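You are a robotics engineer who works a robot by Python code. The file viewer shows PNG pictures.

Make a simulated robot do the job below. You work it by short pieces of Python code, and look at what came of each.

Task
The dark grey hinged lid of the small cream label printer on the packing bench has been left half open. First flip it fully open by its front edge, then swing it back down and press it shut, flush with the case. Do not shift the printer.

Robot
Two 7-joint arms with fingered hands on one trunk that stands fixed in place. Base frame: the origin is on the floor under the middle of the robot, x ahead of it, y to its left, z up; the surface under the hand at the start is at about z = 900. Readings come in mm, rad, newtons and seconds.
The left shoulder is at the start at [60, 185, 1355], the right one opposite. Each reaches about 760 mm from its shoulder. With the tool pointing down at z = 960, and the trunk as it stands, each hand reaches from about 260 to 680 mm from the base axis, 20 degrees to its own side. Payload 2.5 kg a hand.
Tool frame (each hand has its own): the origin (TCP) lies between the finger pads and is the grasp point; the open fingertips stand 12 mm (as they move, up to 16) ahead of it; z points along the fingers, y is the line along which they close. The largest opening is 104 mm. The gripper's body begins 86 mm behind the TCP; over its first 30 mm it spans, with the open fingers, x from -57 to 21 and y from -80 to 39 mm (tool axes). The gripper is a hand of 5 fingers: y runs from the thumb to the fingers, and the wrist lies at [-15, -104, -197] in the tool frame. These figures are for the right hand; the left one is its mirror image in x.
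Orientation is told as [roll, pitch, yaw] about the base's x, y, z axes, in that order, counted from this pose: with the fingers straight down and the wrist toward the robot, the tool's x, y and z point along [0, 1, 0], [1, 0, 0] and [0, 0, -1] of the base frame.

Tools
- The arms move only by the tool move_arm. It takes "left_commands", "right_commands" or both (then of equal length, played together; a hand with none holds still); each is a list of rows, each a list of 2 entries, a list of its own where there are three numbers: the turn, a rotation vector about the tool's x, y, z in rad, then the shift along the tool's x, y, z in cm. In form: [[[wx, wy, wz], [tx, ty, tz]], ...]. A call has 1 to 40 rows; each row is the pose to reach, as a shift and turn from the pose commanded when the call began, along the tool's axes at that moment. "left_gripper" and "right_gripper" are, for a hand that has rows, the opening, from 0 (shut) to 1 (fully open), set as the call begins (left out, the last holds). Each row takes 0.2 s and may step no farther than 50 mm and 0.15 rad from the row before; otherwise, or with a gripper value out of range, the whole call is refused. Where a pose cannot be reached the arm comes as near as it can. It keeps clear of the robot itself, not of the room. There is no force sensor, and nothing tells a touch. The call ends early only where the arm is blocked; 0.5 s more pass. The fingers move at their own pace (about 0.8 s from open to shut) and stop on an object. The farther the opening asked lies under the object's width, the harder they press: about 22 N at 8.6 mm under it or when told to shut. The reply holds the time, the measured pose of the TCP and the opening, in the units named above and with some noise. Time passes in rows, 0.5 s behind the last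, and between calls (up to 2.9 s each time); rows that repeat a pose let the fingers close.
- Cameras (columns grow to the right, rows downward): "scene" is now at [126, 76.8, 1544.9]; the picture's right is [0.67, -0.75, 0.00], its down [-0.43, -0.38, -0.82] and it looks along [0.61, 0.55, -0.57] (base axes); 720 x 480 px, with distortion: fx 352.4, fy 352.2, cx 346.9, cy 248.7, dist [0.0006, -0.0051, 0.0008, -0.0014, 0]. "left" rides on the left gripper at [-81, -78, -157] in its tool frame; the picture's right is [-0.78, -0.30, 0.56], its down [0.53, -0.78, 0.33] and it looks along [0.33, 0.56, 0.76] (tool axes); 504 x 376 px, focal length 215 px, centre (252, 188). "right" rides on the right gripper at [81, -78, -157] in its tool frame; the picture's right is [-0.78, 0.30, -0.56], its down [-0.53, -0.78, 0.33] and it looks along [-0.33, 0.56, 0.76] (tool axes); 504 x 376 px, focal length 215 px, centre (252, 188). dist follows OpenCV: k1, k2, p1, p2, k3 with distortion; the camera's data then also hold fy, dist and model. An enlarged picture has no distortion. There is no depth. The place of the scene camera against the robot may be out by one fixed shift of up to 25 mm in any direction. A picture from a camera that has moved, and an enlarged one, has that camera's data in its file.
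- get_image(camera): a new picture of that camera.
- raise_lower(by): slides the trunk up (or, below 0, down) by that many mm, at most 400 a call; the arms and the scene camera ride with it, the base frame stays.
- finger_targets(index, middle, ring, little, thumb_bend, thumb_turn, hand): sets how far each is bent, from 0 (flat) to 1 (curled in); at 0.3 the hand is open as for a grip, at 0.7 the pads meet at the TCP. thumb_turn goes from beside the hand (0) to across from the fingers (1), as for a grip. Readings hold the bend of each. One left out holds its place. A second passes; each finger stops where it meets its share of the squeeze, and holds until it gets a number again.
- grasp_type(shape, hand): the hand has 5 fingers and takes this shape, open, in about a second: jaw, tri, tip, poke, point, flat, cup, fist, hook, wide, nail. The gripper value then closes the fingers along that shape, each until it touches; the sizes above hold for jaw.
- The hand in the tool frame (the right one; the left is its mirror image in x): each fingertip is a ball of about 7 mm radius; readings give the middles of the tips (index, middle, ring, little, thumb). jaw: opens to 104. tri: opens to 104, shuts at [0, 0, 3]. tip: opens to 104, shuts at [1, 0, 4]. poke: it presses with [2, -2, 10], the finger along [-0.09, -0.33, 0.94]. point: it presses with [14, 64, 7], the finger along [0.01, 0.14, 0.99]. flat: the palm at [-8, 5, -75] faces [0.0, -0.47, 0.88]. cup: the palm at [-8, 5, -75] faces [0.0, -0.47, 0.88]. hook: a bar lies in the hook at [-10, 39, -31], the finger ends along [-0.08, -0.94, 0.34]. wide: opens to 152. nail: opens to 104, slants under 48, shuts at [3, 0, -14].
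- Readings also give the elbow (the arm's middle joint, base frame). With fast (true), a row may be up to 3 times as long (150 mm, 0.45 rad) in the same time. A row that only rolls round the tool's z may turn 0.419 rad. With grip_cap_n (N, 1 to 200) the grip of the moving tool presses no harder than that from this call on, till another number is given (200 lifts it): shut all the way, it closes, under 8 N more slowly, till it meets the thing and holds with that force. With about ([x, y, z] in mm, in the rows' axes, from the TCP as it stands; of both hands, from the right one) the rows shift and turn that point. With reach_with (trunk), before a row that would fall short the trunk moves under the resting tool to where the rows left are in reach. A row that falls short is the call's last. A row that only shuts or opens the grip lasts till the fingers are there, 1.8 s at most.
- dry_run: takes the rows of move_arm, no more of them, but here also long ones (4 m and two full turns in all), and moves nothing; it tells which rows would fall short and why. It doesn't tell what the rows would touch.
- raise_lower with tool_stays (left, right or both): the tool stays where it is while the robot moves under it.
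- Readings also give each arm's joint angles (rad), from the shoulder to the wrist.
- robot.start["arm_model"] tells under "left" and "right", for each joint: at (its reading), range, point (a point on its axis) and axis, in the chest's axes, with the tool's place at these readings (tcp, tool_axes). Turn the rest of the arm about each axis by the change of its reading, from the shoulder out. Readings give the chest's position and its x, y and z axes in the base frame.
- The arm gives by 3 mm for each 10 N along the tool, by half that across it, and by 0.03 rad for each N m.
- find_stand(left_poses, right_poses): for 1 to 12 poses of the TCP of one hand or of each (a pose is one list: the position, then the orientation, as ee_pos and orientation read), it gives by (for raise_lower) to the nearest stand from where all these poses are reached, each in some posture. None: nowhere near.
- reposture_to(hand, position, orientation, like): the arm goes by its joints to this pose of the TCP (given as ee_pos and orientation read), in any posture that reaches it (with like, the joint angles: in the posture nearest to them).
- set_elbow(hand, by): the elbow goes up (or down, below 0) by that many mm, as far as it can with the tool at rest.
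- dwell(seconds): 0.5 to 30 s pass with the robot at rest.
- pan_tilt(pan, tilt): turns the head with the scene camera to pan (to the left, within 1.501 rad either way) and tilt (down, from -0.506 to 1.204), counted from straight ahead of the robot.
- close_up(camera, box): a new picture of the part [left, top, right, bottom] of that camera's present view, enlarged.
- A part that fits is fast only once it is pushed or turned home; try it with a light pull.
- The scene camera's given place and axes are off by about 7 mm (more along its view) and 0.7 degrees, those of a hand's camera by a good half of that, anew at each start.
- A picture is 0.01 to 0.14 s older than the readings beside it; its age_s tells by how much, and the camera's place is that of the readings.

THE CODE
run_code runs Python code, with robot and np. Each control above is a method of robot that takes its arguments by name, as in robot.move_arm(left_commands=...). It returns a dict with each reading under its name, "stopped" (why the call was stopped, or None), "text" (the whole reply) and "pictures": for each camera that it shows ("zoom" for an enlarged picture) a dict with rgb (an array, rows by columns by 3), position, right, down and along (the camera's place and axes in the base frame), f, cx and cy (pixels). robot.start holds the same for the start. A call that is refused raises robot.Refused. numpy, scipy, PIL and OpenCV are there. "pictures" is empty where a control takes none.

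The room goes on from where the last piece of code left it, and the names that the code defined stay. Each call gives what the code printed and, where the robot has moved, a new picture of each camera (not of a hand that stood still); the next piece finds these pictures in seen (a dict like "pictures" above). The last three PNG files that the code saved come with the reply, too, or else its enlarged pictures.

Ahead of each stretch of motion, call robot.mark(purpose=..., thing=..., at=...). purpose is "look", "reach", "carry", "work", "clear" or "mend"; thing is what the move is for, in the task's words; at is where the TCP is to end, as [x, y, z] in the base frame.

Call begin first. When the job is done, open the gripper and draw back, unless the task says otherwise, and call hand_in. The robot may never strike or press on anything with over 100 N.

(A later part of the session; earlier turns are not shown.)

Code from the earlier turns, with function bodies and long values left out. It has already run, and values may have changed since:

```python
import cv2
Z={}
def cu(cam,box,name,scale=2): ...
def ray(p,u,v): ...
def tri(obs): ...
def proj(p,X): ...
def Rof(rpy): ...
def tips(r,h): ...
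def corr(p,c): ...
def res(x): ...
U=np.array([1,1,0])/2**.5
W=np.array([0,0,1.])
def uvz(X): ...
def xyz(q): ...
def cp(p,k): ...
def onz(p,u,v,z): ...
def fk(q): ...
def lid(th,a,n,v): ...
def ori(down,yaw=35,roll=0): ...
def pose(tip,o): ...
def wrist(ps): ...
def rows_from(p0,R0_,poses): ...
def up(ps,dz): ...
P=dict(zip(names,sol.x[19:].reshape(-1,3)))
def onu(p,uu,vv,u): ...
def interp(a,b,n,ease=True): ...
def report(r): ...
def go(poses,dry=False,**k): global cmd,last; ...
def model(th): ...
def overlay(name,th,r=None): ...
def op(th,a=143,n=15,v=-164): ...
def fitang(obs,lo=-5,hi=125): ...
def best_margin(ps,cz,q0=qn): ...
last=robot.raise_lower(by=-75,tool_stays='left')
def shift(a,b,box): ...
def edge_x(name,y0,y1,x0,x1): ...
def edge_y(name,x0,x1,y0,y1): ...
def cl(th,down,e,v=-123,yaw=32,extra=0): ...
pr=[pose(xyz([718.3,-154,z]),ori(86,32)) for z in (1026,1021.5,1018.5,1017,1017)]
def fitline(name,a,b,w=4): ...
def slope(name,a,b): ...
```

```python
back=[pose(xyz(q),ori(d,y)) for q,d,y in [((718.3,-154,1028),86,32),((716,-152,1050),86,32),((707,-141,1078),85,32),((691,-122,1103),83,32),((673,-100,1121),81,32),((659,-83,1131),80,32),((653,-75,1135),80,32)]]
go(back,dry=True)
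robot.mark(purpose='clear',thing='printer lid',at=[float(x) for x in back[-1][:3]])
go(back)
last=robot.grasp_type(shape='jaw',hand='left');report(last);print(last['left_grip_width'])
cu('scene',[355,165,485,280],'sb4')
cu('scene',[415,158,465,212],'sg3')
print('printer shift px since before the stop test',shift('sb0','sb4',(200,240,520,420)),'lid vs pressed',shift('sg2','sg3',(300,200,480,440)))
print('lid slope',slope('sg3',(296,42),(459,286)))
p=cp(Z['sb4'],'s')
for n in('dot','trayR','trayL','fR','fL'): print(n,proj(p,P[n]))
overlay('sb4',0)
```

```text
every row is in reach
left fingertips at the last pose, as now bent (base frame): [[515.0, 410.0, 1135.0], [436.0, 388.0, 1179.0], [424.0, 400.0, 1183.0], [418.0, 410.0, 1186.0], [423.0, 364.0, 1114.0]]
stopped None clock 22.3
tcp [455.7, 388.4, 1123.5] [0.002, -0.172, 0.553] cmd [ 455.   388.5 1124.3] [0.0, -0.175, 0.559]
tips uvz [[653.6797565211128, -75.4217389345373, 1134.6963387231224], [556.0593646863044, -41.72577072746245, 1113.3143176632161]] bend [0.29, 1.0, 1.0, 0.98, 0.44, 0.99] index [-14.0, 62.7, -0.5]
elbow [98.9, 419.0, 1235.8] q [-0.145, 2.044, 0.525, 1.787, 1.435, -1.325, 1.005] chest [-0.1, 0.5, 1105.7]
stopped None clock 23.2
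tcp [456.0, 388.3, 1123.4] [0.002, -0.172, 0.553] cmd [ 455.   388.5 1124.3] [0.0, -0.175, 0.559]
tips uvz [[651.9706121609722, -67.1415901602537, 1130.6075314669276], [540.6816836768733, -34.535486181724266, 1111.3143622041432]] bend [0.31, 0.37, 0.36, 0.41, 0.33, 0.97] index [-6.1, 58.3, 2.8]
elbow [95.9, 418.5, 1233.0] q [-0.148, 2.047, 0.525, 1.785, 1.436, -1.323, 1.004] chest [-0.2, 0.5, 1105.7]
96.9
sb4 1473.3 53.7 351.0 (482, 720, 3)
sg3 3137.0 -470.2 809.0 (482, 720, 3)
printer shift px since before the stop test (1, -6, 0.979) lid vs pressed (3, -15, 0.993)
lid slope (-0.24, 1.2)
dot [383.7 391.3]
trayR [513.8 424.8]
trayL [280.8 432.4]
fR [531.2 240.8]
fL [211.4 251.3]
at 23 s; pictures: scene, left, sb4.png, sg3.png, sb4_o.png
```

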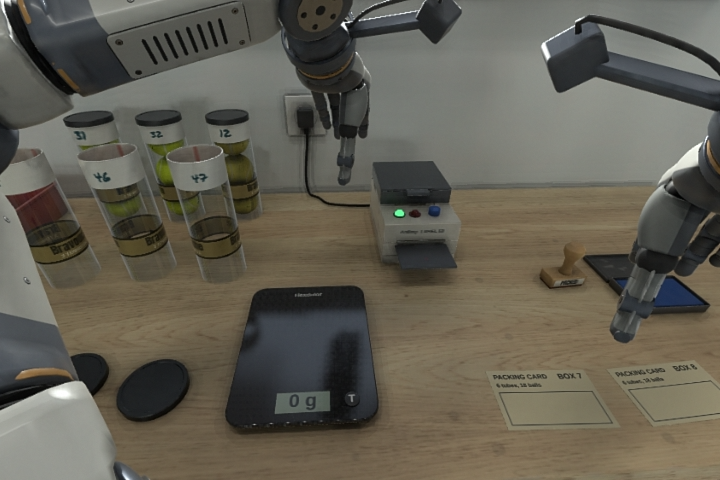

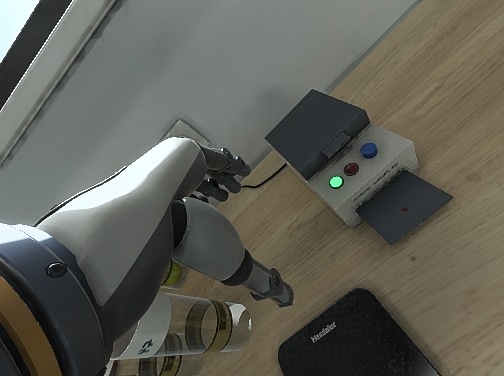

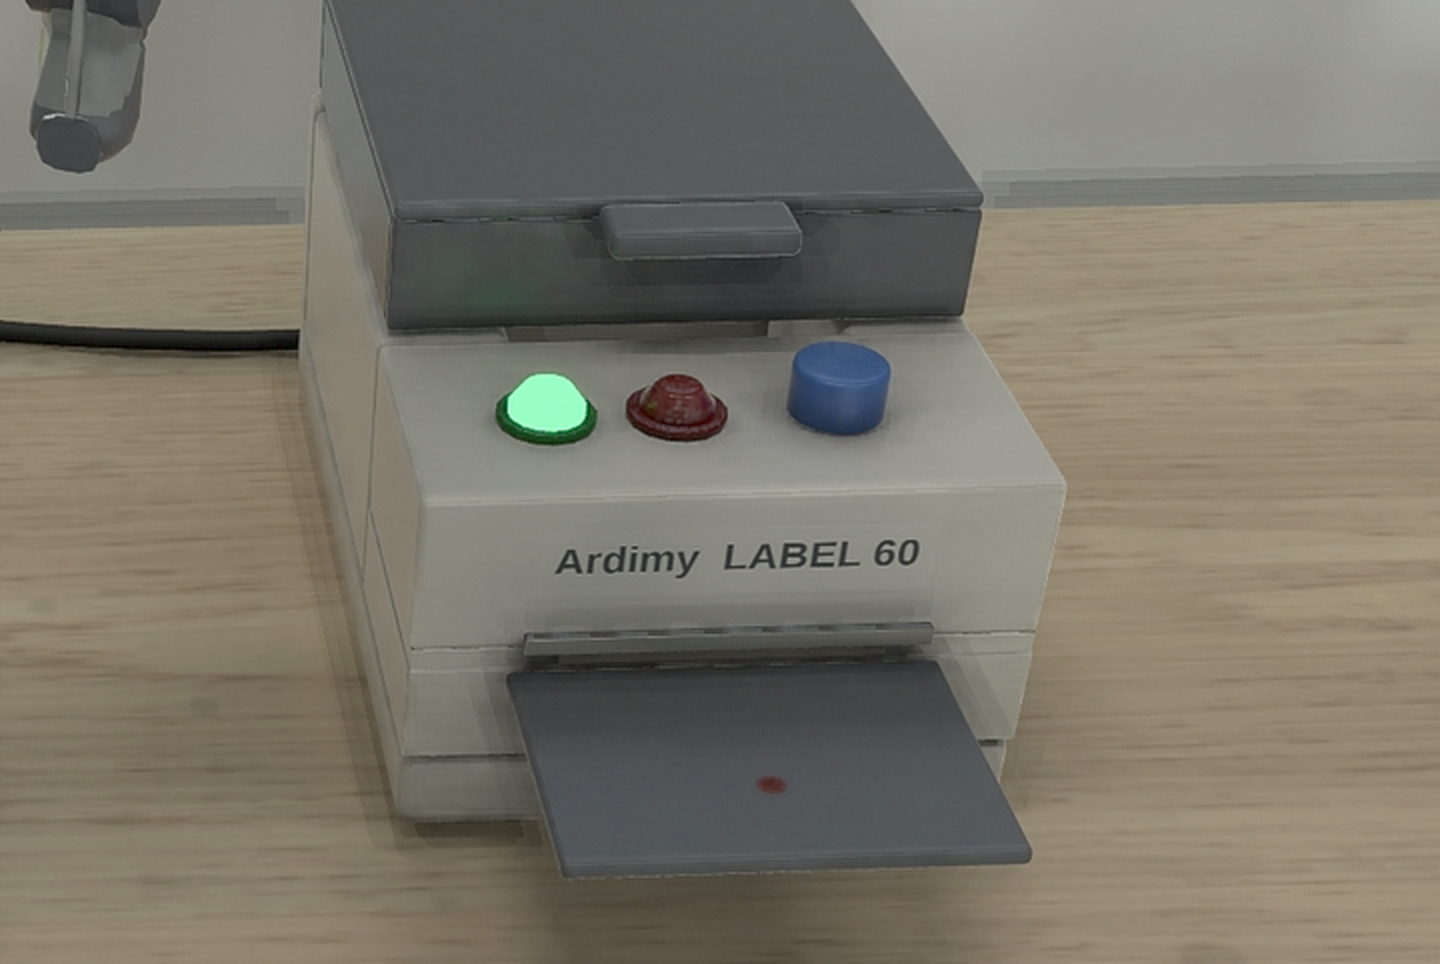

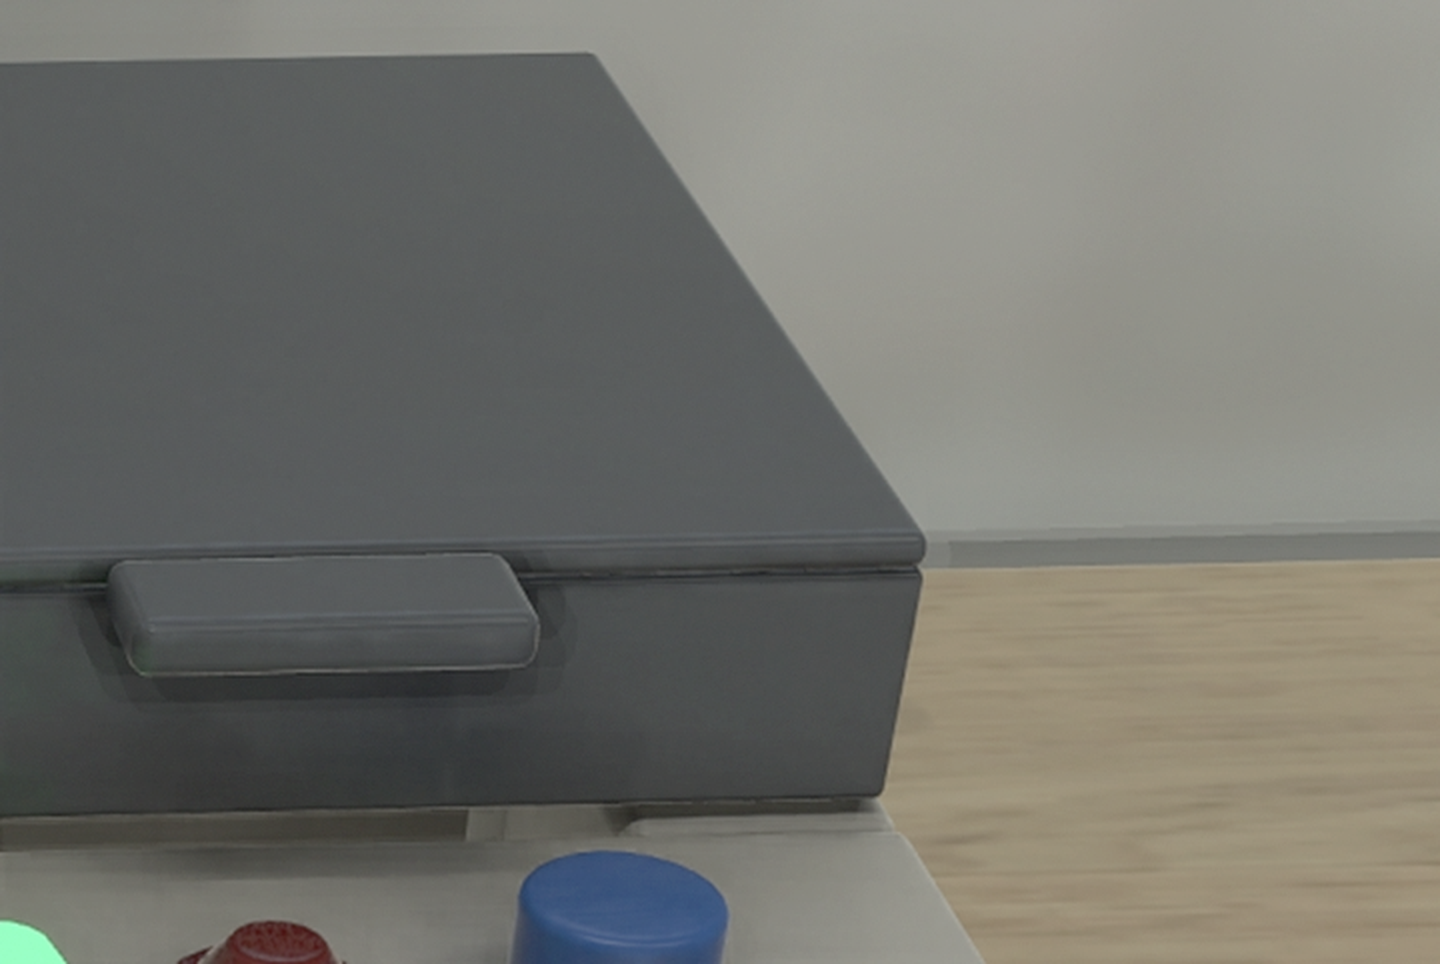

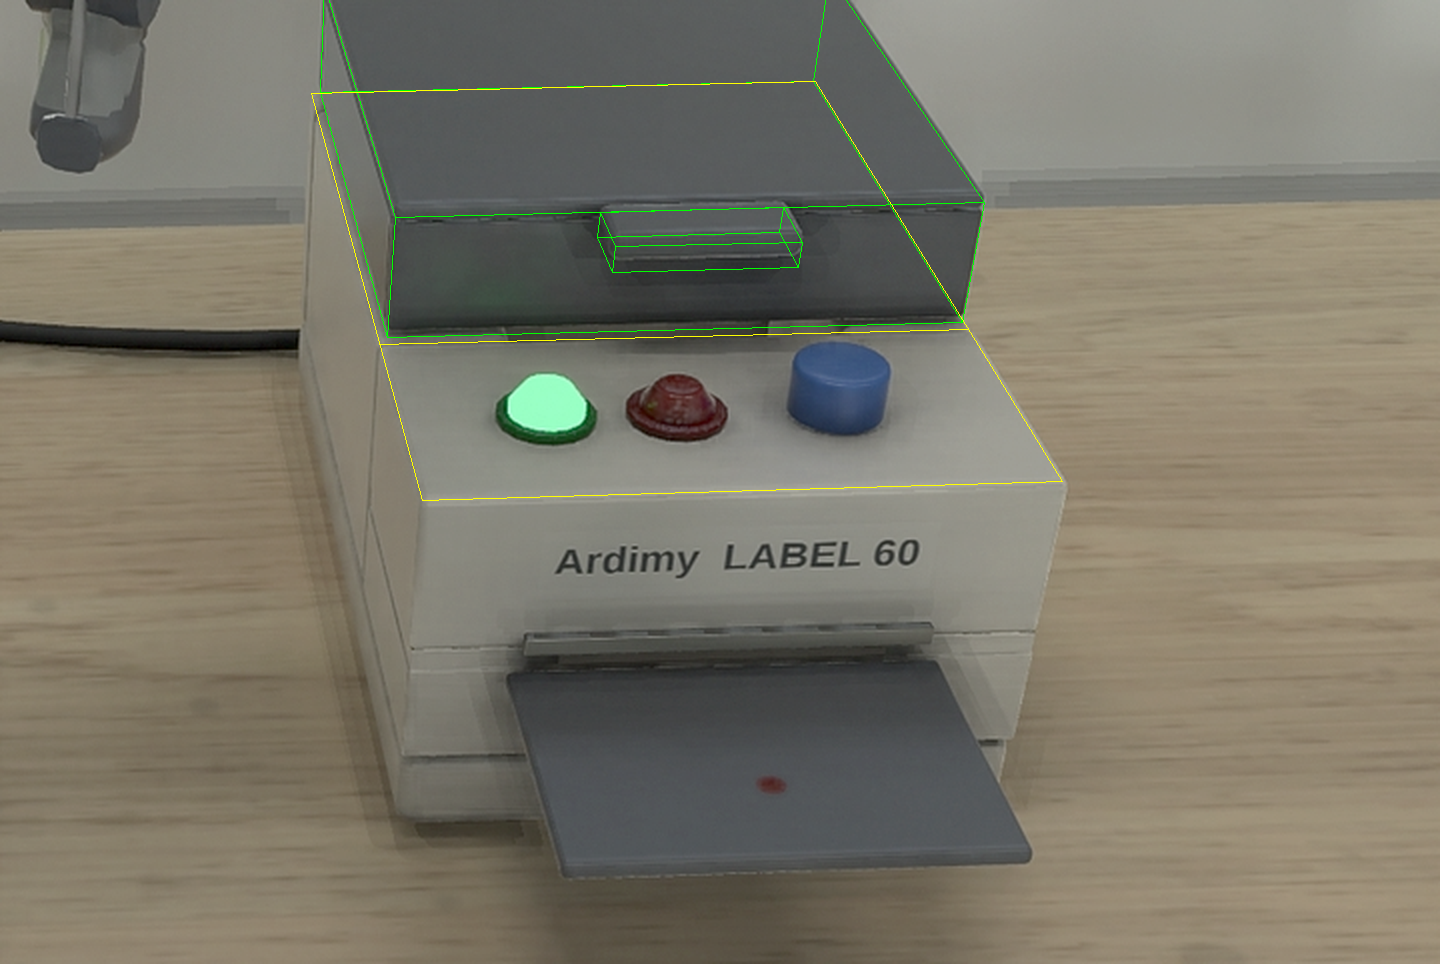

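Request:
hand_in()

```text
Handed in.
```

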